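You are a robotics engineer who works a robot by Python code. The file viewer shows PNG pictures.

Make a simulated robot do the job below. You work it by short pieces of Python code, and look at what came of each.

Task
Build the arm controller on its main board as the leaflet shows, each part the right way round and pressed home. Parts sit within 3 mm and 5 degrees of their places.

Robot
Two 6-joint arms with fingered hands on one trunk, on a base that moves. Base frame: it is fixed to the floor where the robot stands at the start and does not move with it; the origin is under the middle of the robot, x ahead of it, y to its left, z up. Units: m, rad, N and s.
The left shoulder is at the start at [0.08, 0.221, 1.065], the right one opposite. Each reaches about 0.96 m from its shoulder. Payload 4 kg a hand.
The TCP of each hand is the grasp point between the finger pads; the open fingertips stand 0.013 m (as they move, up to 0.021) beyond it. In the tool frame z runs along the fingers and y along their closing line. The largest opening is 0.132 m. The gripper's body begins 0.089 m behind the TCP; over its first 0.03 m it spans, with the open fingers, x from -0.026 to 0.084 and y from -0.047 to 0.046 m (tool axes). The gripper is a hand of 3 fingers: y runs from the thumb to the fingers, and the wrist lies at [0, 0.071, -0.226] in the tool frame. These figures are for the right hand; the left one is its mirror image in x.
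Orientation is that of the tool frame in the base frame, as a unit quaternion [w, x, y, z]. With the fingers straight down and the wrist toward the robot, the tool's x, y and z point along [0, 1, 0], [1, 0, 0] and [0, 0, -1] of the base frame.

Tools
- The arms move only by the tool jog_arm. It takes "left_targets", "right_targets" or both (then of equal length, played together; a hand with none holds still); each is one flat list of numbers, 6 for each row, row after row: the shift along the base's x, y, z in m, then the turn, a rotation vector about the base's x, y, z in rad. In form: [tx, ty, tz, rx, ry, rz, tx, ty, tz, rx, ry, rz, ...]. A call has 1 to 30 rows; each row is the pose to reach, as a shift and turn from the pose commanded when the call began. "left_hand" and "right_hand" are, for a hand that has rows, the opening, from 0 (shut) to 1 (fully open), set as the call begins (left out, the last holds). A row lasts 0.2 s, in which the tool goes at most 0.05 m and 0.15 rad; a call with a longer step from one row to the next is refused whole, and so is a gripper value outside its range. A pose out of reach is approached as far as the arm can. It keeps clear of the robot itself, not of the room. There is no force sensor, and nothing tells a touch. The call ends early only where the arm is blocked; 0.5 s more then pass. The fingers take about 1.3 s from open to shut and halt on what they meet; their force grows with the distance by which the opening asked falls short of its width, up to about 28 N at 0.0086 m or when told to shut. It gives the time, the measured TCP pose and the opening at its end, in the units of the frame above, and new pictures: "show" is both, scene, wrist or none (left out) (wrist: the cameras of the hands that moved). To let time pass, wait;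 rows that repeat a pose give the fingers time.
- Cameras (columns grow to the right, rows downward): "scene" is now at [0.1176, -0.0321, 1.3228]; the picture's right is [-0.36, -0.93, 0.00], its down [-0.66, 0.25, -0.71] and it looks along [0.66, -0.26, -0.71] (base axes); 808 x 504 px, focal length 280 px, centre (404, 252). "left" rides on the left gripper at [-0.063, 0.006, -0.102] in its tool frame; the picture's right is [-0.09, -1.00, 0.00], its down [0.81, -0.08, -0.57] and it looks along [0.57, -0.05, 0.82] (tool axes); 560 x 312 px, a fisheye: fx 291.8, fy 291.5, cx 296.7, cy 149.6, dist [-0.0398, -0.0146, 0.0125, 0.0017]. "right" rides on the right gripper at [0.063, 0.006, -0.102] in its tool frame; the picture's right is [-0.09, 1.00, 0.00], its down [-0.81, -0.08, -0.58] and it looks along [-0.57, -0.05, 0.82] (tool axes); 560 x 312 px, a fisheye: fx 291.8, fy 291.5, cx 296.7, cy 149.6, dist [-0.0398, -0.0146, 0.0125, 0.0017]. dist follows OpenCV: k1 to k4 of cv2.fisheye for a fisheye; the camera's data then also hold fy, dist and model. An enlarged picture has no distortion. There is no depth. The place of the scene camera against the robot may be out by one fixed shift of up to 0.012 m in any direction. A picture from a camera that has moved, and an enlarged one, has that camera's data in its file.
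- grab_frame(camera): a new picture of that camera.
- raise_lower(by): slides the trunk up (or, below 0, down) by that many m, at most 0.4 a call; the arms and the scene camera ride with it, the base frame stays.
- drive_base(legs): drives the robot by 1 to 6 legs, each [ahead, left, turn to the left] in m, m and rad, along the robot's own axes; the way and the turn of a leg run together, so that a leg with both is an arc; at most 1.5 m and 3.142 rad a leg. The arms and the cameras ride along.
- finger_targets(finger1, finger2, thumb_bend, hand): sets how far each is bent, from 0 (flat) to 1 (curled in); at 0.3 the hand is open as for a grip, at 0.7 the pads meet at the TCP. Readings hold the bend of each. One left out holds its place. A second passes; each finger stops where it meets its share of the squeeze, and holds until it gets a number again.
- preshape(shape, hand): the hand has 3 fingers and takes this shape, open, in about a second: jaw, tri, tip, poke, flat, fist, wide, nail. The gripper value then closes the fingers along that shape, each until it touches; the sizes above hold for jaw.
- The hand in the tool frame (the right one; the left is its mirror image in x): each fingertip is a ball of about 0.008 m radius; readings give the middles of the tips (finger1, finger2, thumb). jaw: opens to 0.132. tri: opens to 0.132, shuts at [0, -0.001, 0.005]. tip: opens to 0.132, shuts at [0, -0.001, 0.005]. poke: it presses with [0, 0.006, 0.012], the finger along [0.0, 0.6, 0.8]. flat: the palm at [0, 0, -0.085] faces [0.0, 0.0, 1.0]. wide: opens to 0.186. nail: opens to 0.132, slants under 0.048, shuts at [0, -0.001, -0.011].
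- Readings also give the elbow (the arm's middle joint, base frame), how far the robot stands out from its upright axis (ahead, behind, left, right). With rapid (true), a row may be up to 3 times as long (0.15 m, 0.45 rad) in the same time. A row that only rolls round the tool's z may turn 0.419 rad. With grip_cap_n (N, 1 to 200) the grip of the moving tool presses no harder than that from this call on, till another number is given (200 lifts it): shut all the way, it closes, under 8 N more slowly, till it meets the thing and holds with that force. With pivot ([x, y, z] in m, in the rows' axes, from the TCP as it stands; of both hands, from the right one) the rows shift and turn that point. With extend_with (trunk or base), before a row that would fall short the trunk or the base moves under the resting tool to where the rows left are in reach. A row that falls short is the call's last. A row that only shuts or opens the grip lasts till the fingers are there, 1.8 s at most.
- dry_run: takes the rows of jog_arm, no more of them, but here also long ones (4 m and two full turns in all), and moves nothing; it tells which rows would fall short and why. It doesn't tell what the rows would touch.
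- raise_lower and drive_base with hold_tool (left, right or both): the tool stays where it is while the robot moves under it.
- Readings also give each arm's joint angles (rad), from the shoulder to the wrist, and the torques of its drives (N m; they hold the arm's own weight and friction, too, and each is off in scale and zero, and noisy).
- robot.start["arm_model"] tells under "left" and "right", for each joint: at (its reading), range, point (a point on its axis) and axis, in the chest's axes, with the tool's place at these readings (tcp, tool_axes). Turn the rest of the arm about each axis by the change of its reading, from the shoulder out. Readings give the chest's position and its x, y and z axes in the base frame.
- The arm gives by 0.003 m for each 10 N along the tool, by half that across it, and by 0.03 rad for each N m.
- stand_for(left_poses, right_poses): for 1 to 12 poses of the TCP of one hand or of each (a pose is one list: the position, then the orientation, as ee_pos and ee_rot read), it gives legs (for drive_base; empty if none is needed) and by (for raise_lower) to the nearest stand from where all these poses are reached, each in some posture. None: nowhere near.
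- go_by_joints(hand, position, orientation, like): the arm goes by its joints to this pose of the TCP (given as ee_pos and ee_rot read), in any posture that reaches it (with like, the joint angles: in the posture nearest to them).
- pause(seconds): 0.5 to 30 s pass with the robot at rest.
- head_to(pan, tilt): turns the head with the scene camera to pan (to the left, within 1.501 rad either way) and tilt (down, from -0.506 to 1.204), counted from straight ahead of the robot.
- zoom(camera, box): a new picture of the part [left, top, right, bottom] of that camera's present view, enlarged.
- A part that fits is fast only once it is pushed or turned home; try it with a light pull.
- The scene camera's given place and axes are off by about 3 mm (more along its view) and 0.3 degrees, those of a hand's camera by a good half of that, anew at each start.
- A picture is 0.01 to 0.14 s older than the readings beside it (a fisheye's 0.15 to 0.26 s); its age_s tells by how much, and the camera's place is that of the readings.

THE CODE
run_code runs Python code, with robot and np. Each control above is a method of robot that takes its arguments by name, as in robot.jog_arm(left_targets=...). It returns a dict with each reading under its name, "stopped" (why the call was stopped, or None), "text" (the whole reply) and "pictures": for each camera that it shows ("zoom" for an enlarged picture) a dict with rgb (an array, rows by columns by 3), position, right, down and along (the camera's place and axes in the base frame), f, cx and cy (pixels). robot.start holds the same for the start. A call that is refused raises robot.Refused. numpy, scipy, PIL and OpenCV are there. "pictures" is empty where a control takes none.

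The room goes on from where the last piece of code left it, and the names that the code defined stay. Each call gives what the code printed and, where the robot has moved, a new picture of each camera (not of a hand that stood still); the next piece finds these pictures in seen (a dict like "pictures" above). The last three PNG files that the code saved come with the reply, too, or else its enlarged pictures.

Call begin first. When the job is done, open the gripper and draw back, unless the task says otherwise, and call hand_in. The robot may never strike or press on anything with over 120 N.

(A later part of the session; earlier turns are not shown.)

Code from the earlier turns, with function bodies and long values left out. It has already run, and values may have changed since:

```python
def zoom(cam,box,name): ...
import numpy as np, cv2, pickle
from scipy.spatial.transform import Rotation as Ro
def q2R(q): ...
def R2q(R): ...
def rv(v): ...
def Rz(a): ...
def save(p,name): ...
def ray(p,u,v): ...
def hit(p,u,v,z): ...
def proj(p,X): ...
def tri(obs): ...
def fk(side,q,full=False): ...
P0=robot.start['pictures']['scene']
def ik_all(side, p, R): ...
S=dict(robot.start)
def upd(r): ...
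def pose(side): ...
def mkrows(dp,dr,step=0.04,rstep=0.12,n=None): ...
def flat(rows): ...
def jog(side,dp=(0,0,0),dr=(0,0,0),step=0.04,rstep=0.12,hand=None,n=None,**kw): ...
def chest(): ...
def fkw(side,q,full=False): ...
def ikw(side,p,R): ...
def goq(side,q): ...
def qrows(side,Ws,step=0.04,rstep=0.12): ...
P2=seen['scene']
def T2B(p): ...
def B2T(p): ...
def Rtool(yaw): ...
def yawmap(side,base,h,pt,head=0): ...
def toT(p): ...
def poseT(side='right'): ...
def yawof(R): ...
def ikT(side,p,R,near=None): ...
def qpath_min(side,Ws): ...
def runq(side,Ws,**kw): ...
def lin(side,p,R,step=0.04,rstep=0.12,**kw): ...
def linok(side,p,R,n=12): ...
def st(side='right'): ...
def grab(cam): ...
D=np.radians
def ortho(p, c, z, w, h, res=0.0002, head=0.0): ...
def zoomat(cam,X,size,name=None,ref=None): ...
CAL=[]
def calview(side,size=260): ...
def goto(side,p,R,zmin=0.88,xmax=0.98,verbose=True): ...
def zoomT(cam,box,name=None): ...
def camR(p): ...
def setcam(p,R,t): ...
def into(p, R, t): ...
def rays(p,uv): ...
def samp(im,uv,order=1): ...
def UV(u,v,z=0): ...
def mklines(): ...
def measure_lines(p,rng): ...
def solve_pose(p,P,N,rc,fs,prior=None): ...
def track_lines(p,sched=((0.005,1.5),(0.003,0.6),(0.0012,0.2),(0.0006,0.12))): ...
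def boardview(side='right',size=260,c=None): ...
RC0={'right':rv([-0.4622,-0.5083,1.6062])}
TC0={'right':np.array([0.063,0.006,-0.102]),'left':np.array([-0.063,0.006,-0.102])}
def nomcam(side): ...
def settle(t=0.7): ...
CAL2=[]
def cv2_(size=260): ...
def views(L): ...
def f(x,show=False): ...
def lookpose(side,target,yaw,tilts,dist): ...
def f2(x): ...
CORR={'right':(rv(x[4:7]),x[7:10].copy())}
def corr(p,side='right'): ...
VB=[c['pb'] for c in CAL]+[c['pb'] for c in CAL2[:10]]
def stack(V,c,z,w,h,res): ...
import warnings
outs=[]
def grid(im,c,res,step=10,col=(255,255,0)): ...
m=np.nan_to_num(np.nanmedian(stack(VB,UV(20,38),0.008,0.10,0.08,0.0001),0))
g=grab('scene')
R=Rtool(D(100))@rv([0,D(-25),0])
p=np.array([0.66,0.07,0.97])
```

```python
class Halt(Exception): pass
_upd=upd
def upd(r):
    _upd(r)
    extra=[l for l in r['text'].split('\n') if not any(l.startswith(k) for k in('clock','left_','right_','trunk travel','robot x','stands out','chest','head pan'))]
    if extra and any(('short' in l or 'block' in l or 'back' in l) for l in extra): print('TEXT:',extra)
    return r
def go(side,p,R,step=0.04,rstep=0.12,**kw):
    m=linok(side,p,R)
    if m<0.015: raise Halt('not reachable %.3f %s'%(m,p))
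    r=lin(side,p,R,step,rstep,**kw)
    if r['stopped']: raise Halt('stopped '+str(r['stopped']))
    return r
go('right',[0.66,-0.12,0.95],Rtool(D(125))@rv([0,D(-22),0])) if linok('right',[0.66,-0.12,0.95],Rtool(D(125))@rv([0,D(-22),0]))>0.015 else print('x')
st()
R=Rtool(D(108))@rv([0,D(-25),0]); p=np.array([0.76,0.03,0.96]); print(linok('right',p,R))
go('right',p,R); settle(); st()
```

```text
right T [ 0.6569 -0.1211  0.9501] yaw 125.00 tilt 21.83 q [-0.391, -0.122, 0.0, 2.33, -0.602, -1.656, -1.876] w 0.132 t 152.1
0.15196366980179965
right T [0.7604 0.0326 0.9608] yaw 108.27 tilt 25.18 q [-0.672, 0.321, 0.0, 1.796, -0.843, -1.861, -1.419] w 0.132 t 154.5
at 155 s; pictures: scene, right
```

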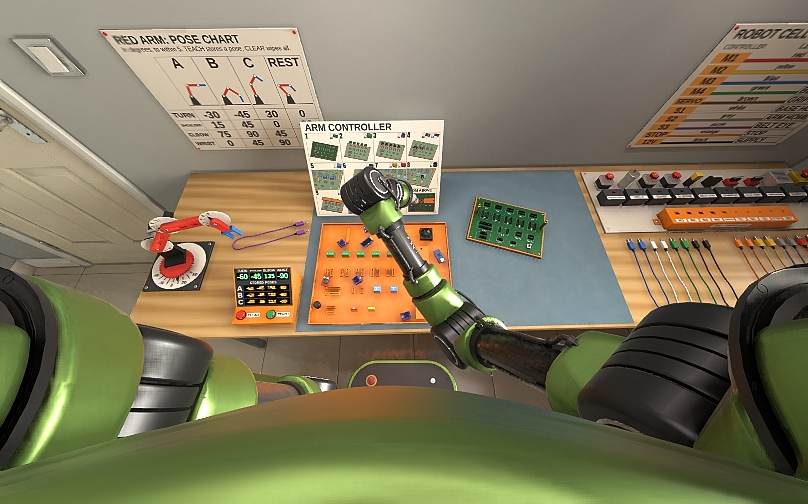

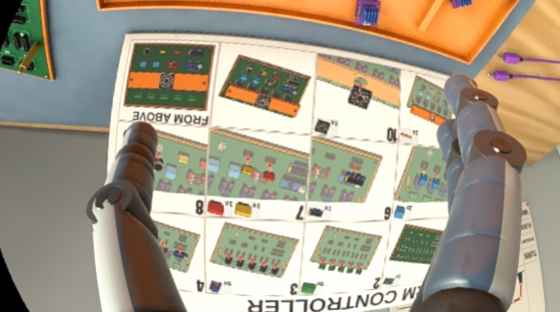

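```python
def zr(box,s=1.25):
    p=zoomT('right',box); return cv2.resize(p['rgb'].astype(np.uint8)[::-1,::-1],None,fx=s,fy=s,interpolation=cv2.INTER_CUBIC)
save(np.hstack([zr([220,30,315,125]),zr([122,30,217,125])]),'a.png')
save(np.hstack([zr([305,212,400,307]),zr([205,212,300,307])]),'b.png')
save(np.hstack([zr([305,125,400,220]),zr([208,120,312,224])]),'c.png')
```

```text
at 155 s; pictures: a.png, b.png, c.png
```

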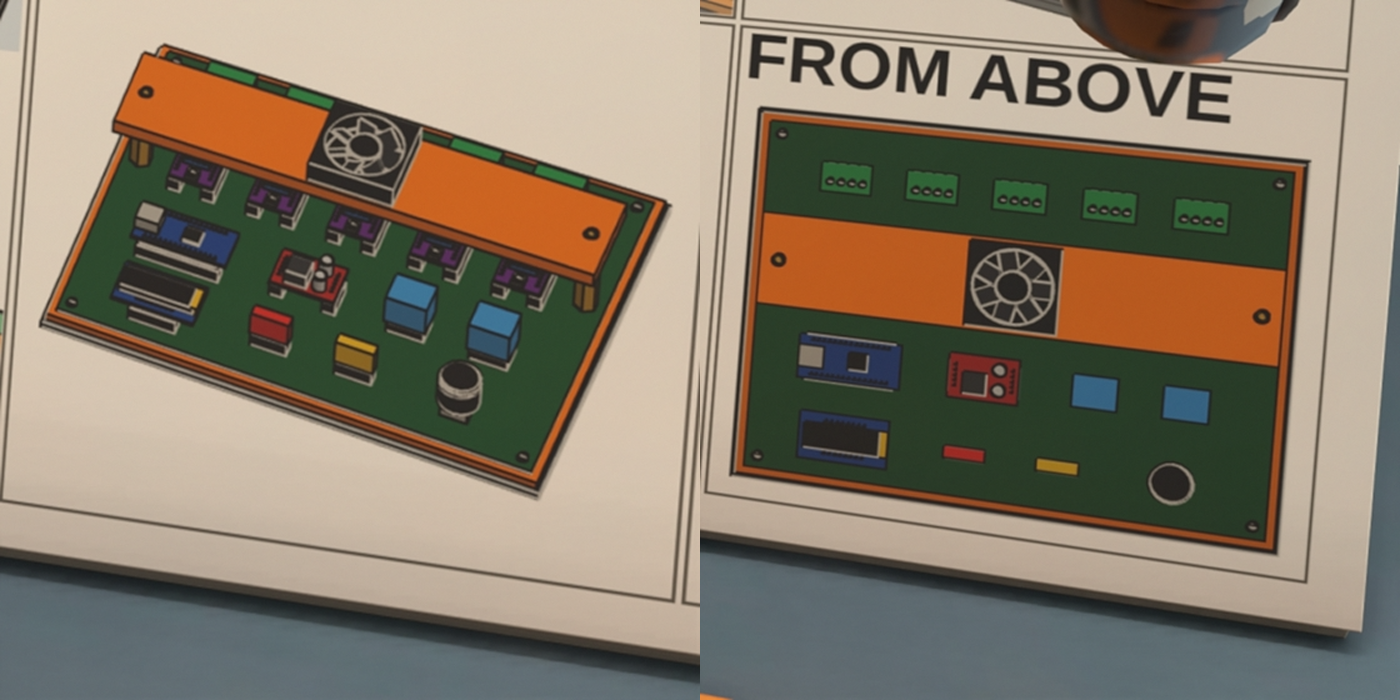

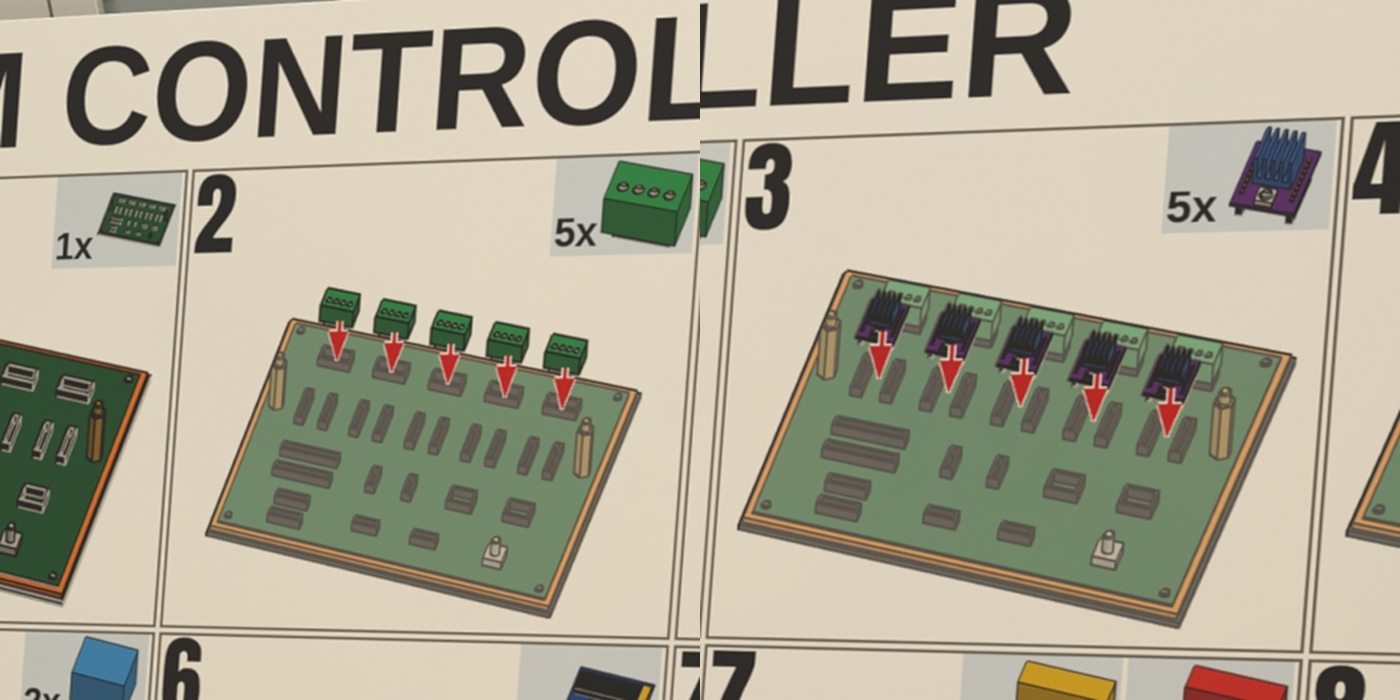

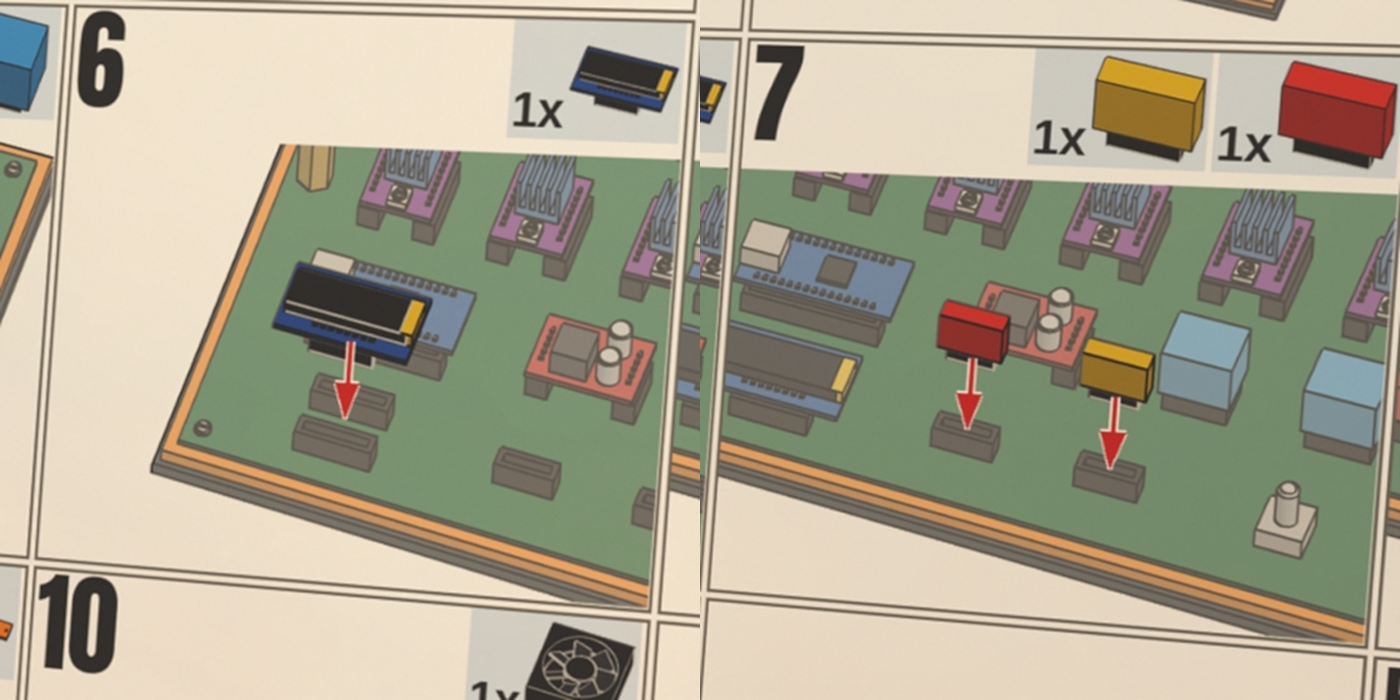

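```python
go('right',[0.76,0.10,0.96],Rtool(D(108))@rv([0,D(-25),0])); settle()
g=grab('right'); save(g,'b.png')
save(np.hstack([zr([325,35,420,130]),zr([225,30,320,125])]),'a.png')
go('right',[0.70,0.10,0.89],Rtool(D(115))); settle(); st()
TV=[]
p=corr(zoomT('right',[150,0,450,300],'c.png')); TV.append(p)
```

```text
Traceback (most recent call last):
  File "code33", line 5, in <module>
    go('right',[0.70,0.10,0.89],Rtool(D(115))); settle(); st()
    ~~^^^^^^^^^^^^^^^^^^^^^^^^^^^^^^^^^^^^^^^^
  File "code31", line 11, in go
    if m<0.015: raise Halt('not reachable %.3f %s'%(m,p))
                ^^^^^^^^^^^^^^^^^^^^^^^^^^^^^^^^^^^^^^^^^
Halt: not reachable -0.004 [0.7, 0.1, 0.89]
at 156 s; pictures: scene, right, b.png, a.png
```

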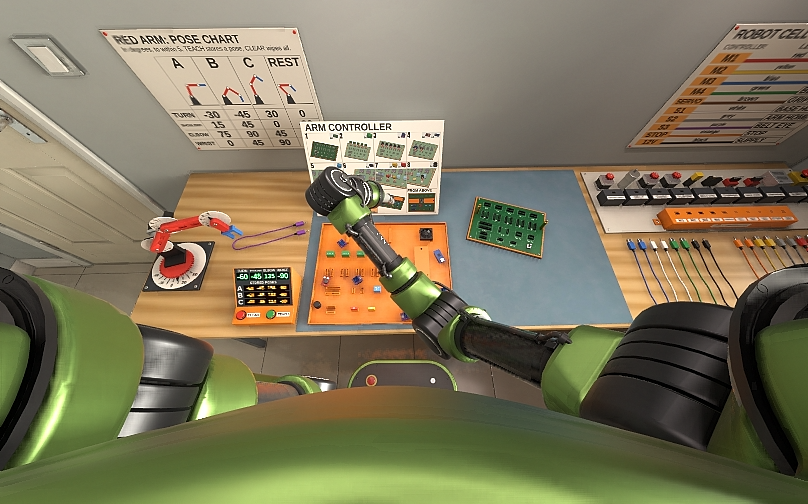

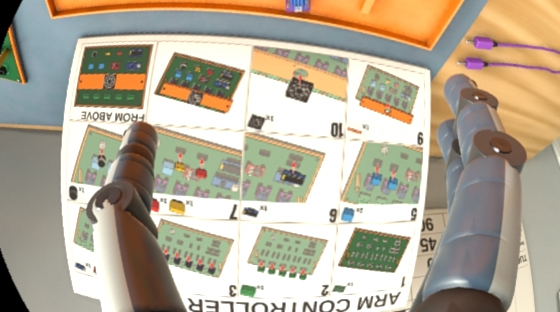

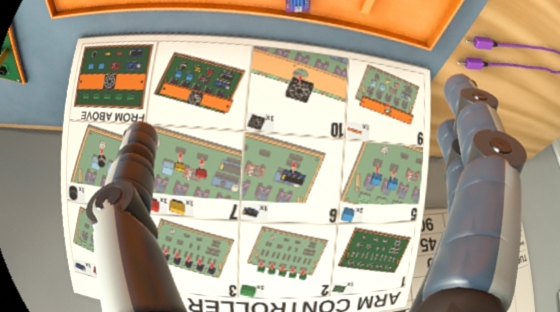

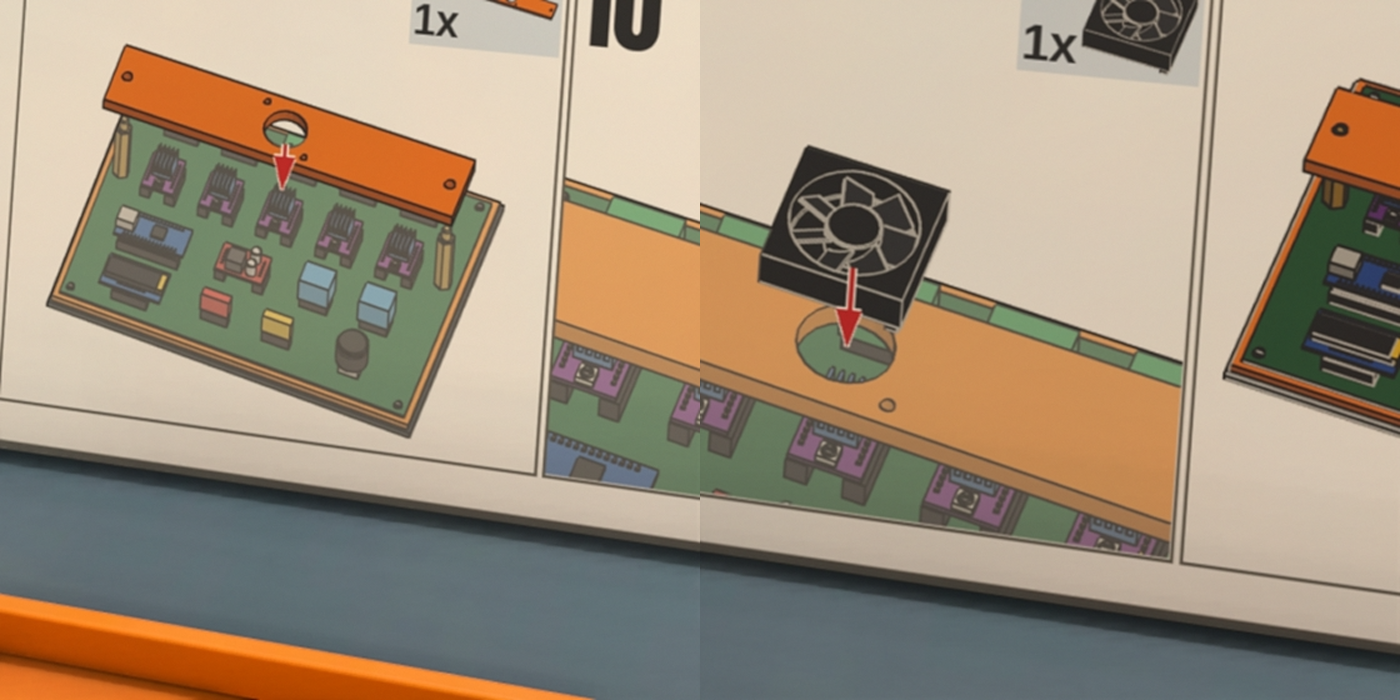

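```python
def shot(side,X,size,name=None):
    return corr(zoomat(side,X,size,name,ref=nomcam(side)),side)
TV=[]
def lookat(X,yaw,z,of,size,name=None,lat=0):
    R=Rtool(D(yaw)); p=np.array(X,float)+of*R[:,0]+lat*R[:,1]; p[2]=z
    go('right',p,R); settle(); s=shot('right',X,size,name); TV.append(s); return s
g=grab('scene')
Xt=[0.725,0.12,0.80]
lookat(Xt,130,0.88,0.04,240,'a.png')
lookat(Xt,180,0.88,0.04,240,'b.png')
st()
save(ortho(TV[0],[0.74,0.12],0.80,0.26,0.2,0.00025),'c.png')
```

```text
right T [0.7269 0.0797 0.8808] yaw 179.94 tilt 0.57 q [-0.679, 0.305, 0.0, 1.641, -0.424, -1.389, -2.508] w 0.132 t 161.5
at 161 s; pictures: scene, right, a.png, b.png, c.png
```

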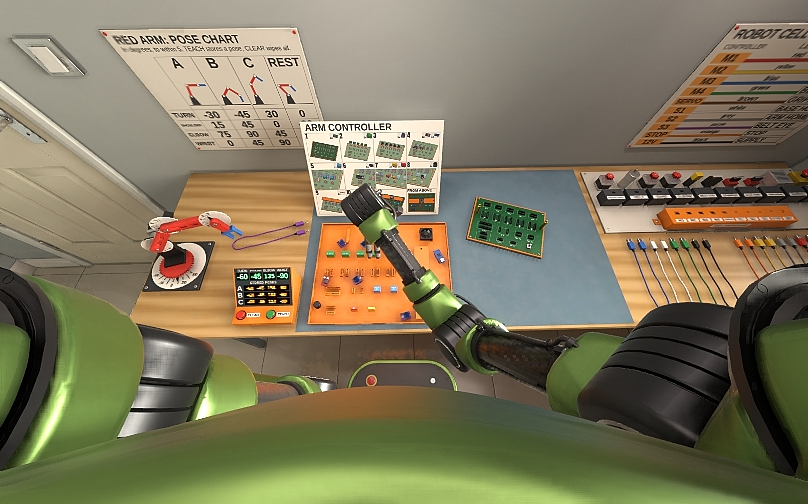

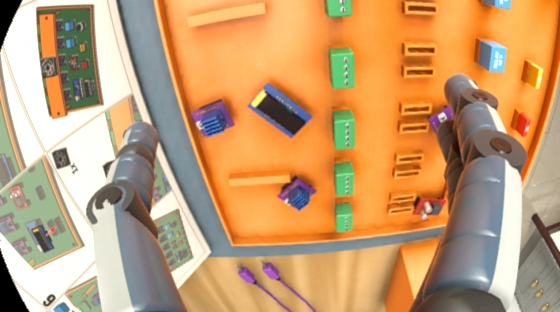

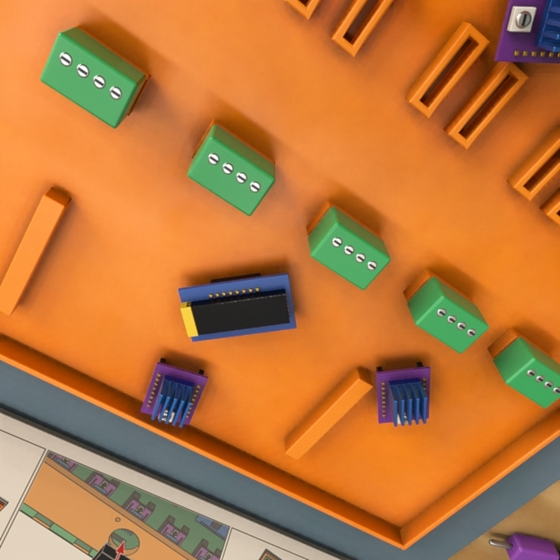

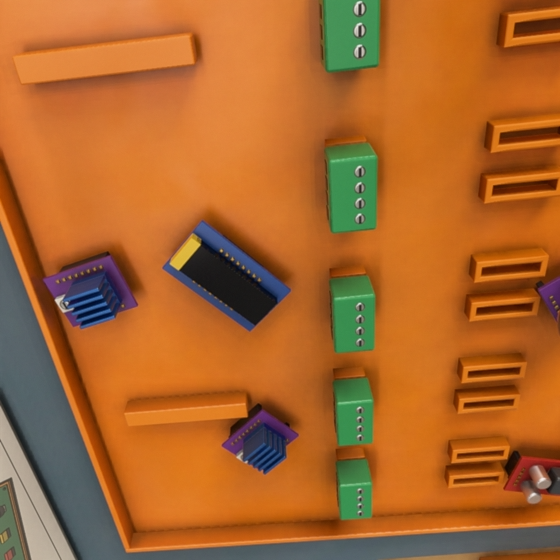

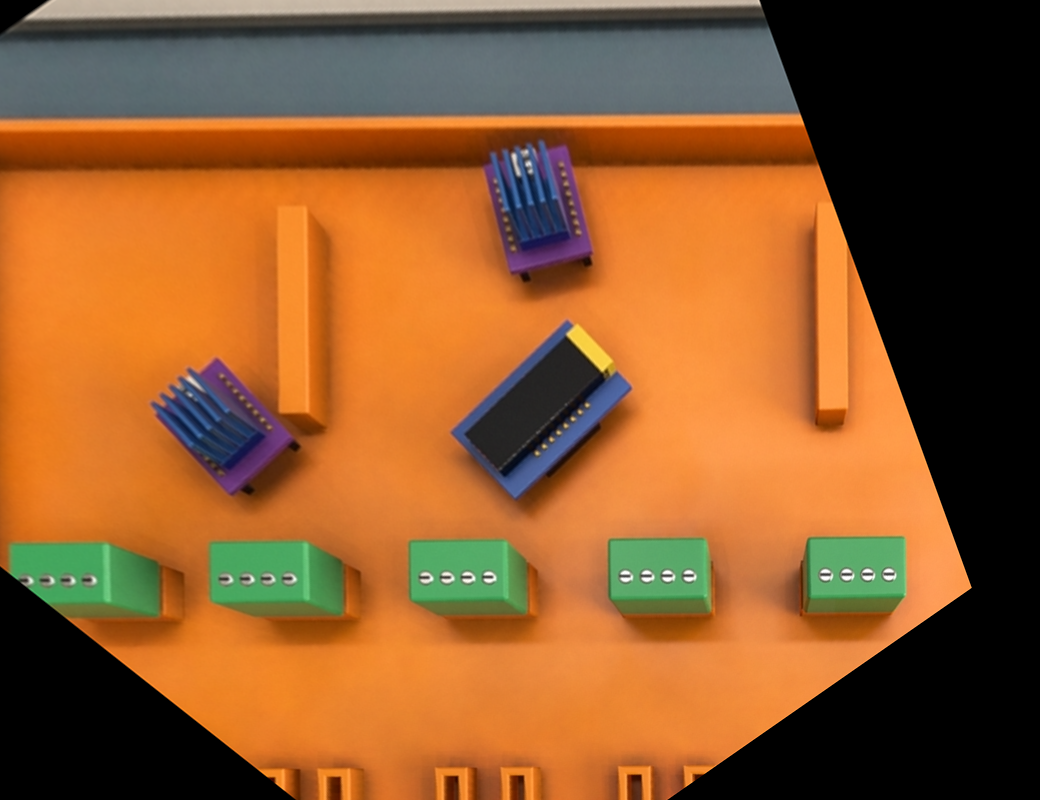

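```python
def camtool(p,side='right'):
    Rn=RC0[side]; c=CORR.get(side,(np.eye(3),np.zeros(3)))
    return setcam(p,Rn@c[0],TC0[side]+Rn@c[1])
RC0['right']=rv([-0.4635,-0.5078,1.6055]); TC0['right']=np.array([0.063,0.006,-0.102])
def sideview(p,x,res=0.00025):
    yy,zz=np.meshgrid(np.arange(-0.08,0.08,res),np.arange(-0.07,0.03,res))
    m=proj(p,np.stack([np.full_like(yy,x),yy,zz],-1)).astype(np.float32)
    im=cv2.remap(p['rgb'].astype(np.uint8),m[...,0],m[...,1],cv2.INTER_CUBIC)
    for y in range(-70,80,10):
        cv2.putText(im,str(y),(int((y+80)*1e-3/res)-8,10),0,0.35,(255,255,0))
        for z in range(-60,30,10):
            cv2.circle(im,(int((y+80)*1e-3/res),int((z+70)*1e-3/res)),1,(255,255,0),-1)
            if y==-70: cv2.putText(im,str(z),(0,int((z+70)*1e-3/res)+4),0,0.35,(255,255,0))
    return im
go('right',[0.64,-0.25,0.90],Rtool(D(150)))
ims=[];FV={}
for o in [0.4,0.2,0.1]:
    jog('right',hand=o); settle(); print(o,S['right_fingertips'],S['right_grip_width'],S['right_bend'])
    p=camtool(zoomT('right',[110,0,500,312])); FV[o]=p
    a=sideview(p,0.0); b=sideview(p,0.012); a[:,320:]=b[:,320:]
    for t in [S['right_fingertips'][0],S['right_fingertips'][2]]: cv2.circle(a,(int((t[1]+0.08)/0.00025),int((t[2]+0.07)/0.00025)),32,(255,0,0))
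    ims.append(a)
save(np.vstack(ims),'a.png'); save(p,'b.png')
```

```text
0.4 [[0.0117, 0.0346, 0.0049], [-0.012, 0.0339, 0.005], [0.0, -0.0358, 0.0047]] 0.0528 [0.54, 0.54, 0.54]
0.2 [[0.0118, 0.021, 0.0048], [-0.0131, 0.0209, 0.0047], [0.0003, -0.0219, 0.0038]] 0.0269 [0.62, 0.62, 0.62]
0.1 [[0.0122, 0.014, 0.005], [-0.0121, 0.0141, 0.0054], [0.0005, -0.0157, 0.0046]] 0.0128 [0.67, 0.66, 0.66]
at 171 s; pictures: scene, right, a.png, b.png
```

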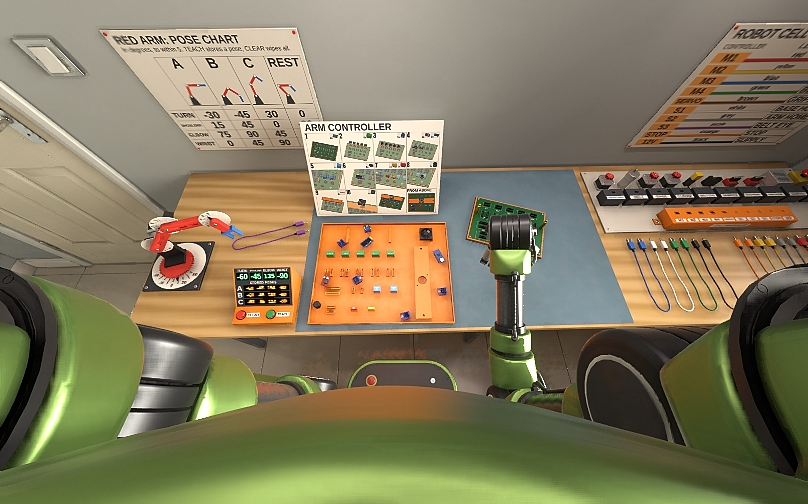

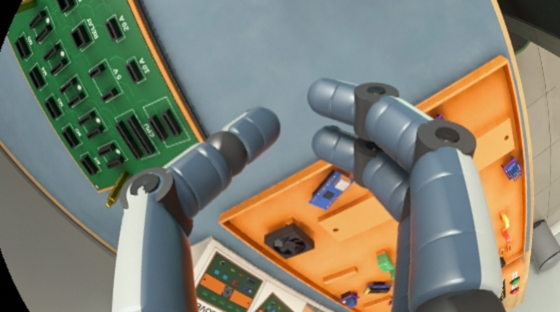

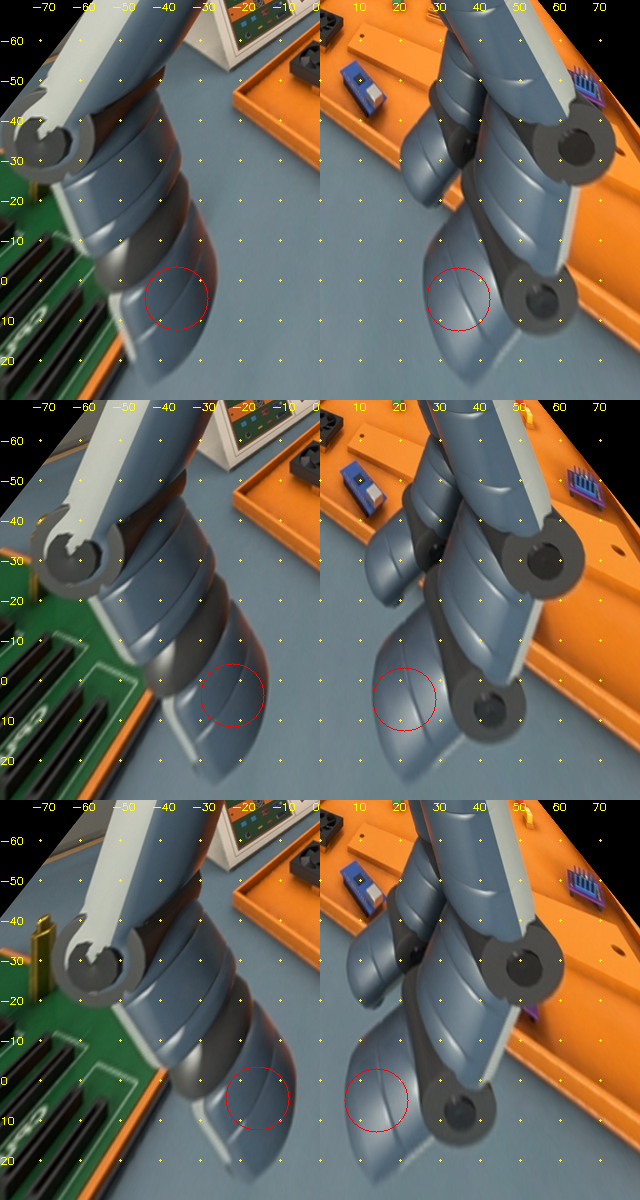

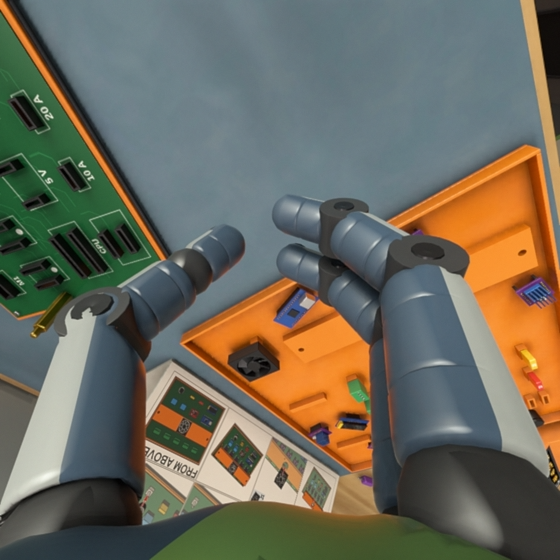

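```python
jog('right',hand=1.0)
X5,e=tri([(TV[0],90,75),(TV[1],361,20)]); print(X5,e)
X4,e=tri([(TV[0],234,173),(TV[1],361,196)]); print(X4,e)
def show(ps,name='a.png',ncol=2,s=1.0):
    ims=[(p['rgb'] if isinstance(p,dict) else p).astype(np.uint8) for p in ps]
    while len(ims)%ncol: ims.append(np.zeros_like(ims[0]))
    im=np.vstack([np.hstack(ims[i:i+ncol]) for i in range(0,len(ims),ncol)])
    if s!=1: im=cv2.resize(im,None,fx=s,fy=s,interpolation=cv2.INTER_AREA if s<1 else cv2.INTER_CUBIC)
    save(im,name)
go('right',[0.66,-0.05,0.90],Rtool(D(150)))
Xc=X4-[0,0,0.008]
V1=[lookat(Xc,y,z,o,110) for y,z,o in [(115,0.855,0.02),(150,0.855,0.05),(185,0.855,0.02),(200,0.855,0.06)]]
show(V1)
```

```text
[0.6943 0.0364 0.8067] [6.782887690560045e-05, 6.78288769055586e-05]
[0.6941 0.0847 0.8069] [0.00016461556570049077, 0.00016461556570041935]
at 184 s; pictures: scene, right, a.png
```

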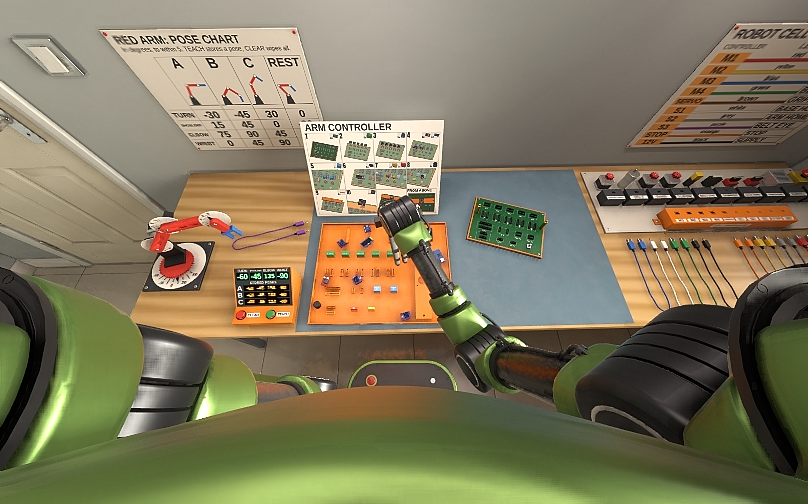

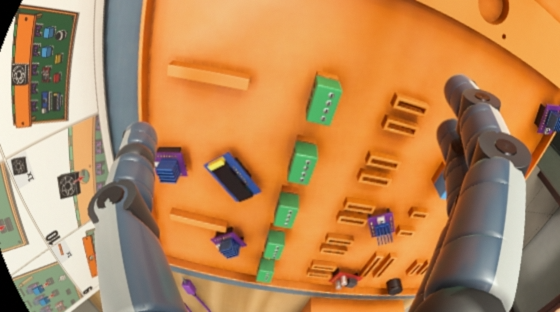

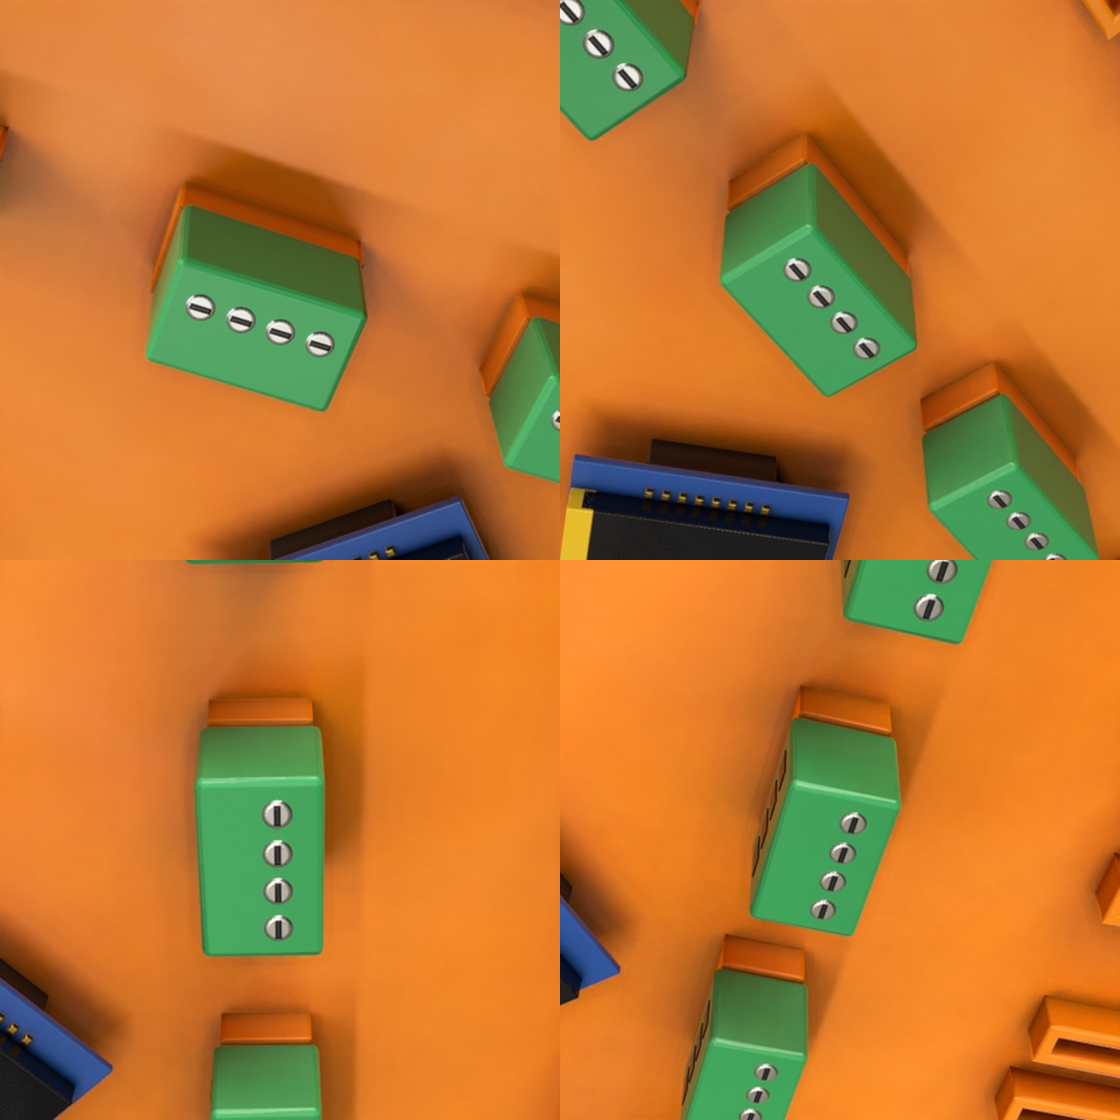

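```python
lib3=r'''
def iscls(c,cls):
    r,g,b=c[...,0],c[...,1],c[...,2]; mx=c.max(-1); mn=c.min(-1)
    if cls=='green': return (g>r*1.15+4)&(g>b*1.1)
    if cls=='purple': return (b>g*1.25+3)&(r>g*1.2+2)
    if cls=='blue': return (b>r*1.5+4)&(b>g*1.25)
    if cls=='sky': return (b>r*1.25+4)&(b>g*1.05)&(b>60)
    if cls=='red': return (r>g*2.0+5)&(r>b*1.8)&(g<b*1.7+10)
    if cls=='yellow': return (r>b*1.7+5)&(g>b*1.5)&(g>r*0.65)
    if cls=='orange': return (r>b*2.0+5)&(g<r*0.72)&(g>b*1.2)
    if cls=='black': return mx<95
    if cls=='silver': return (mn>0.7*mx)&(mx>70)
    return np.ones(r.shape,bool)
def bx(u0,u1,v0,v1,z0,z1,cls,use=1.0):
    return (np.array([v0,-u1,z0])*1e-3,np.array([v1,-u0,z1])*1e-3,cls,use)
def cbx(u,v,w,d,z0,z1,cls,use=1.0): return bx(u-w/2,u+w/2,v-d/2,v+d/2,z0,z1,cls,use)
def edge_samples(boxes,ns=None,sp=0.0008):
    P=[];T=[];N1=[];N2=[];B=[];ns_=[];k=0; I=np.eye(3)
    for bi,(lo,hi,cls,use) in enumerate(boxes):
        for a in range(3):
            b,c=(a+1)%3,(a+2)%3; L=hi[a]-lo[a]
            for sb in(0,1):
                for sc in(0,1):
                    n=ns[k] if ns is not None else (int(max(0,L-0.002)/sp)+1 if (L>0.0024 and use>0) else 0); ns_.append(n); k+=1
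                    if n==0: continue
                    p=np.zeros((n,3)); p[:,a]=np.linspace(lo[a]+0.001,hi[a]-0.001,n); p[:,b]=hi[b] if sb else lo[b]; p[:,c]=hi[c] if sc else lo[c]
                    P.append(p);T.append(np.tile(I[a],(n,1)));N1.append(np.tile(I[b]*(2*sb-1),(n,1)));N2.append(np.tile(I[c]*(2*sc-1),(n,1)));B.append(np.full(n,bi))
    return [np.concatenate(x) for x in(P,T,N1,N2,B)]+[ns_]
def occluded(P,C,boxes,eps=0.00015):
    d=C-P; d=np.where(np.abs(d)<1e-12,1e-12,d); occ=np.zeros(len(P),bool)
    for lo,hi,_,_ in boxes:
        t1=(lo+eps-P)/d; t2=(hi-eps-P)/d
        tn=np.minimum(t1,t2).max(1); tf=np.maximum(t1,t2).min(1)
        occ|=(tf>np.maximum(tn,0))&(tn<1)
    return occ
def seg_occ(P,C,caps):
    occ=np.zeros(len(P),bool); d=C-P; L=np.linalg.norm(d,axis=1,keepdims=True); d=d/L
    for a,b,r in caps:
        for s in np.linspace(0,1,8):
            c=a+(b-a)*s; t=np.clip(((c-P)*d).sum(1),0,None)
            occ|=(np.linalg.norm(P+d*t[:,None]-c,axis=1)<r)&(t>0.002)
    return occ
def find_edges(pic,boxes,R,t,rmm,crease=0.0,caps=(),gmin=5):
    P,T,N1,N2,B,ns=edge_samples(boxes)
    C=R.T@(pic['position']-t); V=C-P; dist=np.linalg.norm(V,axis=1); V=V/dist[:,None]
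    d1=(N1*V).sum(1); d2=(N2*V).sum(1)
    sil=((d1>0.08)&(d2<-0.02))|((d2>0.08)&(d1<-0.02)); cre=(d1>0.15)&(d2>0.15)
    vis=(sil|(cre&(crease>0)))&~occluded(P,C,boxes)
    X=P@R.T+t
    if len(caps): vis&=~seg_occ(X,pic['position'],caps)
    uv=proj(pic,X); tt=proj(pic,X+T@R.T*1e-4)-uv; tl=np.linalg.norm(tt,axis=1); tt/=tl[:,None]; nn=np.stack([-tt[:,1],tt[:,0]],1)
    inw=np.where((d1>d2)[:,None],-N2,-N1); w=proj(pic,X+inw@R.T*1e-4)-uv; nn*=np.where((w*nn).sum(1)>0,-1,1)[:,None]
    ppm=pic['f']/dist.mean()*1e-3
    vis&=tl/(ppm*0.1)>0.25
    idx=np.where(vis)[0]
    if len(idx)==0: return None
    r=max(rmm*ppm,2.0); s=np.arange(-np.ceil(r)-5,np.ceil(r)+5.01,0.5)
    if '_sm' not in pic: pic['_sm']=cv2.GaussianBlur(pic['rgb'].astype(np.float32),(0,0),0.8)
    im=pic['_sm']; prof=0
    for a in(-1.5,0,1.5):
        q=uv[idx,None,:]+s[None,:,None]*nn[idx,None,:]+a*tt[idx,None,:]
        prof=prof+np.stack([samp(im[...,k],q) for k in range(3)],-1)/3
    ps=np.sqrt(np.clip(prof,0,None))*12
    g=np.zeros(prof.shape[:2]); g[:,1:-1]=np.linalg.norm(ps[:,2:]-ps[:,:-2],axis=-1); g=np.nan_to_num(g)
    ok=np.zeros(g.shape,bool)
    for bi in np.unique(B[idx]):
        m=B[idx]==bi; ok[m,6:]=iscls(np.nan_to_num(prof[m,:-6]),boxes[bi][2])
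    pk=np.zeros(g.shape,bool); pk[:,1:-1]=(g[:,1:-1]>=g[:,2:])&(g[:,1:-1]>=g[:,:-2])
    sc=np.where(ok&pk&(np.abs(s)<=r)[None]&(g>gmin),np.minimum(g,60)**0.8*np.exp(-0.5*(s/r)**2)[None],0); j=sc.argmax(1); good=sc.max(1)>0
    n=np.arange(len(idx)); j=np.clip(j,1,len(s)-2); a,b,c=g[n,j-1],g[n,j],g[n,j+1]; so=s[j]+0.25*(a-c)/np.minimum(a-2*b+c,-1e-6)
    idx=idx[good]; so=so[good]
    wt=np.where(sil[idx],1.0,crease)*np.array([boxes[b][3] for b in B[idx]])
    return dict(idx=idx,q=uv[idx]+so[:,None]*nn[idx],n=nn[idx],w=wt,ppm=ppm,ns=ns,nvis=int(vis.sum()))
def fit_part(pics,model,R,t,dims=(),free='xyzw',sched=(2.5,1.2,0.6,0.35),crease=0.0,caps=None,camfree=0,prior=None,fitdims=False,gmin=5):
    # model(dims)->boxes ; free: x y z, a b (tilts), w (yaw) ; prior=(R,t,sig[6] in mm/deg)
    dims=np.array(dims,float); fi=[ 'xyzabw'.index(c) for c in free]; pics=[p for p in pics]; sh=np.zeros((len(pics),3))
    for p in pics:
        if '_sm' not in p: p['_sm']=cv2.GaussianBlur(p['rgb'].astype(np.float32),(0,0),0.8)
    di=list(range(len(dims))) if fitdims is True else list(fitdims or [])
    for rmm in sched:
        boxes=model(dims); pp=[dict(p,position=p['position']+sh[i]*1e-3) for i,p in enumerate(pics)]
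        E=[find_edges(p,boxes,R,t,rmm,crease,caps[i] if caps else (),gmin) for i,p in enumerate(pp)]
        ns=edge_samples(boxes)[-1]; P0=edge_samples(boxes)[0]
        def un(x):
            y=np.zeros(6); y[fi]=x[:len(fi)]; d=dims.copy(); d[di]+=x[len(fi):len(fi)+len(di)]
            s=sh+(x[len(fi)+len(di):].reshape(-1,3) if camfree else 0)
            return rv(np.radians(y[3:]))@R,t+y[:3]*1e-3,d,s
        def res(x):
            R1,t1,d,s=un(x); P=edge_samples(model(d),ns)[0] if di else P0; out=[]
            for i,(p,e) in enumerate(zip(pics,E)):
                if e is None: out.append(np.zeros(0)); continue
                out.append(((proj(p,P[e['idx']]@R1.T+t1-s[i]*1e-3)-e['q'])*e['n']).sum(1)/e['ppm'])
            return out
        x=np.zeros(len(fi)+len(di)+(3*len(pics) if camfree else 0)); Wt=np.concatenate([e['w'] if e else np.zeros(0) for e in E])
        for it in range(5):
            r=np.concatenate(res(x)); c=rmm*0.3; w=np.sqrt(Wt/(1+(r/c)**2))/0.25
            def F(x):
                R1,t1,d,s=un(x); o=[np.concatenate(res(x))*w,x*0.02]
                if camfree: o.append(s.ravel()/camfree)
                if prior: o.append(np.r_[(t1-prior[1])*1e3,np.degrees(Ro.from_matrix(R1@prior[0].T).as_rotvec())]/prior[2])
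                return np.concatenate(o)
            f0=F(x); J=np.stack([(F(x+1e-3*e)-f0)/1e-3 for e in np.eye(len(x))],1); x=x-np.linalg.lstsq(J,f0,rcond=None)[0]
        rr=res(x); R,t,dims,sh=un(x)
    sd=np.sqrt(np.diag(np.linalg.pinv(J.T@J)))
    return dict(R=R,t=t,dims=dims,sh=sh,E=E,sd=sd[:len(fi)+len(di)],stat=[(e['nvis'],int((np.abs(r)<0.2).sum()),round(float(np.median(np.abs(r))),3)) if e and len(r) else None for e,r in zip(E,rr)],pics=[dict(p,position=p['position']+sh[i]*1e-3) for i,p in enumerate(pics)])
def overlay(pic,boxes,R,t,E=None,col=(255,255,0),im=None):
    im=np.ascontiguousarray(pic['rgb'].astype(np.uint8)).copy() if im is None else im
    P,T,N1,N2,B,ns=edge_samples([(a,b,c,1) for a,b,c,d in boxes],sp=0.0005); C=R.T@(pic['position']-t); V=C-P
    vis=(((N1*V).sum(1)>0)|((N2*V).sum(1)>0))&~occluded(P,C,boxes)
    for u,v in proj(pic,P[vis]@R.T+t):
        if 0<=u<im.shape[1]-1 and 0<=v<im.shape[0]-1: im[int(round(v)),int(round(u))]=col
    if E:
        for u,v in E['q']:
            if 0<=u<im.shape[1]-1 and 0<=v<im.shape[0]-1: im[int(round(v)),int(round(u))]=(255,0,255)
    return im
def cropat(im,pic,X,half,out=None):
    u,v=proj(pic,X); M=np.array([[1,0,half-round(u)],[0,1,half-round(v)]],np.float32); c=cv2.warpAffine(im,M,(2*half,2*half),flags=cv2.INTER_NEAREST)
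    return cv2.resize(c,(out,out),interpolation=cv2.INTER_CUBIC) if out else c
def eul(R): return np.degrees(Ro.from_matrix(R).as_euler('ZYX'))
'''
open('lib3.py','w').write(lib3); exec(lib3)
def m_term(d): return [cbx(0,0,d[0],d[1],0,d[2],'green')]
F=fit_part(V1,m_term,np.eye(3),X4+[0.002,0,-0.016],dims=[23,14,15],fitdims=True,camfree=0.5,crease=0.3)
print(F['t'],eul(F['R']),F['dims'],F['sd'],F['stat'],F['sh'])
def showfit(F,model,name='a.png',mm=22,out=400,ncol=None):
    show([cropat(overlay(p,model(F['dims']),F['R'],F['t'],e),p,F['t']+F['R'][:,2]*0.005,int(mm*1e-3*p['f']/np.linalg.norm(p['position']-F['t'])),out) for p,e in zip(F['pics'],F['E'])],name,ncol or min(4,len(F['pics'])))
showfit(F,m_term,mm=18)
```

```text
[0.6966 0.0843 0.7904] [0.1746 0.     0.    ] [23.8404 14.8634 15.3218] [0.2881 0.4371 0.7943 0.1397 0.1304 0.0852 0.1437] [(152, 93, 0.073), (186, 107, 0.077), (141, 129, 0.042), (141, 92, 0.03)] [[-0.488   0.6     0.5678]
 [ 1.0966 -0.2552  0.1861]
 [ 0.0587  0.1423 -0.3167]
 [-0.6674 -0.4871 -0.4372]]
at 184 s; pictures: a.png
```

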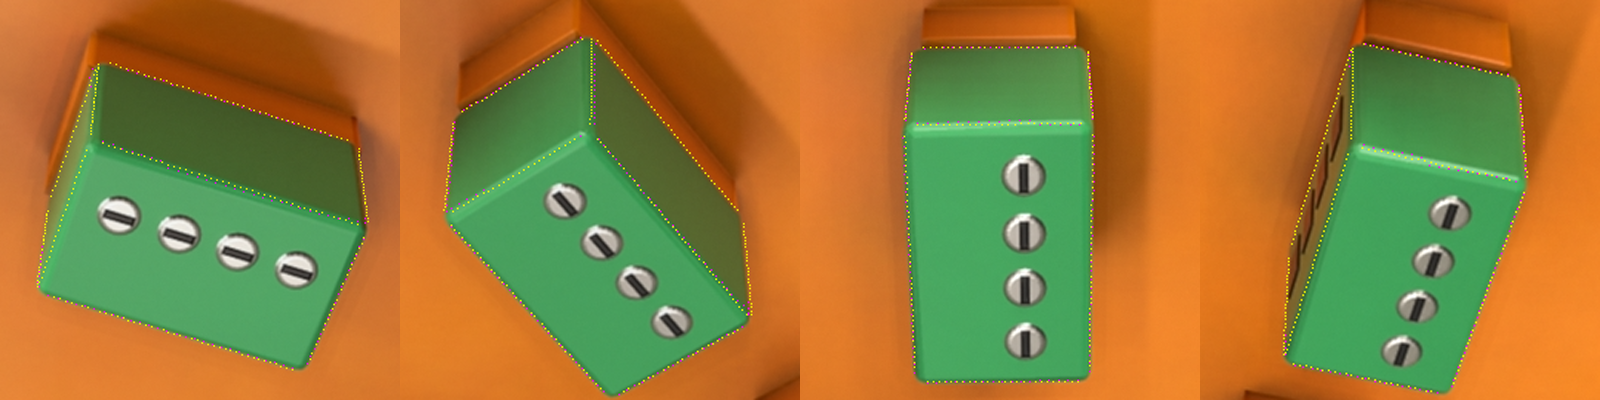

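```python
lib3=lib3.replace("    X=P@R.T+t\n    if len(caps)","""    bev=np.array([BEV.get(b[2],0) for b in boxes])[B][:,None]
    nsil=np.cross(T,V); nsil/=np.maximum(np.linalg.norm(nsil,axis=1,keepdims=True),1e-9); nsil*=np.sign(((N1+N2)*nsil).sum(1))[:,None]
    O=bev*(np.where(sil[:,None],nsil,(N1+N2)*0.707)-N1-N2); P=P+O
    X=P@R.T+t\n    if len(caps)""").replace("return dict(idx=idx,","return dict(O=O[idx],idx=idx,").replace("P[e['idx']]@R1.T","(P[e['idx']]+e['O'])@R1.T")
open('lib3.py','w').write(lib3); exec(lib3)
for b in [0.0004,0.0006,0.0008,0.001]:
    BEV={'green':b}
    F=fit_part(V1,m_term,np.eye(3),X4+[0.002,0,-0.016],dims=[24,15,16],fitdims=True,camfree=0.5,crease=0.0)
    print(b,F['t'],eul(F['R']),F['dims'],F['sd'],F['stat'])
BEV={'green':0.0007}
for p in V1:
    f1=fit_part([p],m_term,F['R'],F['t'],dims=[24,15,16],free='xyzabw',sched=(1.5,0.8,0.4,0.3)); print(f1['t'],eul(f1['R']),f1['sd'],f1['stat'])
```

```text
0.0004 [0.6966 0.0843 0.7903] [0.2008 0.     0.    ] [23.9477 14.8971 15.6861] [0.2875 0.4367 0.7929 0.1365 0.132  0.0859 0.146 ] [(126, 83, 0.033), (126, 84, 0.046), (126, 125, 0.041), (126, 86, 0.036)]
0.0006 [0.6966 0.0843 0.7902] [0.2036 0.     0.    ] [24.0102 14.9372 15.8732] [0.2875 0.4365 0.7927 0.1355 0.1314 0.0845 0.1444] [(126, 82, 0.029), (126, 84, 0.042), (126, 125, 0.038), (126, 86, 0.041)]
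0.0008 [0.6966 0.0843 0.7901] [0.2114 0.     0.    ] [24.0803 14.9793 16.0526] [0.2874 0.4363 0.7925 0.1351 0.131  0.0838 0.143 ] [(126, 82, 0.027), (126, 84, 0.031), (126, 125, 0.037), (126, 86, 0.045)]
0.001 [0.6966 0.0843 0.79  ] [0.2262 0.     0.    ] [24.1645 15.0284 16.2102] [0.2877 0.4363 0.7929 0.1353 0.1323 0.0841 0.144 ] [(126, 82, 0.02), (126, 84, 0.023), (126, 126, 0.033), (126, 85, 0.049)]
[0.6976 0.0834 0.7884] [-0.7382  0.417  -2.2074] [0.2601 0.1726 0.6742 0.7949 0.9369 0.5269] [(126, 90, 0.02)]
[0.6955 0.0844 0.7901] [ 0.2891  0.2652 -0.5241] [0.2873 0.2895 0.4705 0.8989 0.8077 0.4727] [(126, 84, 0.015)]
[0.6966 0.0841 0.7904] [ 0.1108 -0.0089 -0.4952] [0.1062 0.2389 0.4297 2.305  0.4288 0.2478] [(126, 126, 0.029)]
[0.6973 0.0847 0.7907] [0.074  0.5299 1.1804] [0.1743 0.4945 0.525  1.5679 0.5646 0.4106] [(126, 86, 0.027)]
at 184 s; pictures: none, as the robot has not moved
```

```python
BEV={'green':0.00075}
def caps_tool(side='right',tips=None,pad=0.0):
    tips=np.array(S[side+'_fingertips'] if tips is None else tips,float); out=[]
    for i,tp in enumerate(tips):
        sg=1 if i<2 else -1; w=abs(tp[1])
        a=np.radians(np.interp(w,[0.008,0.021,0.035,0.074],[48,42,35,0])); b=np.radians(np.interp(w,[0.008,0.021,0.035,0.074],[24,20,14,-8]))+(0 if i<2 else 0.08)
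        dip=tp+0.023*np.array([0,sg*np.sin(a),-np.cos(a)]); pip=dip+0.032*np.array([0,sg*np.sin(b),-np.cos(b)]); base=np.array([tp[0],sg*0.033,-0.1])
        out+=[(tp,dip,0.0083+pad),(dip,pip,0.0095+pad),(pip,base,0.0115+pad)]
    return out
def xcaps(caps,R,t): return [(R@a+t,R@b+t,r) for a,b,r in caps]
def inv(R,t): return R.T,-R.T@t
def mul(a,b): return a[0]@b[0],a[0]@b[1]+a[1]
def toolpose_from(pic,side='right'):   # pic (corrected) in some frame -> tool pose in that frame
    c=camtool(pic,side); R=camR(pic)@camR(c).T; return R,pic['position']-R@c['position']
def zoomtool(side,Xtool,size):
    ref=camtool(robot.start['pictures'][side],side); return corr(zoomat(side,Xtool,size,ref=ref),side)
def movetool(side,cur,new,frameR=np.eye(3),step=0.04,rstep=0.12,n=None,**kw):
    # relative move from tool pose cur to new, both given in a frame whose axes in T are frameR
    dp=frameR@(new[1]-cur[1]); dr=frameR@Ro.from_matrix(new[0]@cur[0].T).as_rotvec()
    p,R=poseT(side)
    m=linok(side,p+dp,rv(dr)@R,n=max(2,int(np.linalg.norm(dp)/0.02+np.linalg.norm(dr)/0.1)))
    if m<0.01: raise Halt('not reachable %.3f'%m)
    r=jog(side,T2B(dp),T2B(dr),step,rstep,n=n,**kw)
    if r['stopped']: raise Halt('stopped '+str(r['stopped']))
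    return r
def dz(h): return (np.eye(3),np.array([0,0,h]))
PARTS={}
PARTS['term']=dict(model=m_term,dims=[24,15,16],mid=0.008,size=100,width=0.015,G=(Rtool(np.pi),np.array([0,0,0.0137])))
def look_part(kind,pose_,side='right',sig=(3,3,0.5,0.2,0.2,5),sched=(3,1.5,0.6,0.35),name='a.png',crease=0.0):
    P=PARTS[kind]; p,R=poseT(side); Xt=R.T@(pose_[1]+pose_[0][:,2]*P['mid']-p)
    pic=zoomtool(side,Xt,P['size']); tool=toolpose_from(pic,side)
    F=fit_part([pic],P['model'],pose_[0],pose_[1],dims=P['dims'],free='xyzabw',sched=sched,caps=[xcaps(caps_tool(side,pad=0.0008),*tool)],prior=(pose_[0],pose_[1],np.array(sig)),crease=P.get('crease',crease))
    rel=mul(inv(F['R'],F['t']),tool); err=(rel[1]-P['G'][1])*1e3
    print('part T',F['t'],eul(F['R']),F['stat'],'| tool-grasp in part frame mm',err.round(2),'deg',eul(rel[0]@P['G'][0].T).round(2))
    if name: showfit(F,P['model'],name,mm=P.get('mm',24),out=480)
    return (F['R'],F['t']),tool,F
def opening(w): return float(np.clip(w/0.132,0,1))
T1=(Rz(D(0.2)),np.array([0.6966,0.0843+0.048*3,0.7901]))
go('right',poseT()[0]+[0,0,0.03],poseT()[1])
G=mul(T1,PARTS['term']['G'])
print(ikT('right',G[1],G[0]))
go('right',G[1]+[0,0,0.07],G[0],right_hand=opening(0.027)); go('right',G[1]+[0,0,0.03],G[0]); settle(); st()
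T1,tool,F=look_part('term',T1)
```

```text
(array([-0.9116,  0.5316,  0.    ,  1.0588, -0.5804, -1.176 , -2.1206]), np.float64(0.8311506992198758))
right T [0.6959 0.2283 0.8338] yaw 179.78 tilt 0.00 q [-0.918, 0.522, 0.0, 1.164, -0.564, -1.265, -2.164] w 0.0257 t 187.7
part T [0.696  0.2291 0.7905] [ 0.7562  0.0143 -0.0263] [(80, 75, 0.021)] | tool-grasp in part frame mm [-0.33  0.16 29.07] deg [-0.91  0.15  0.11]
at 188 s; pictures: scene, right, a.png
```

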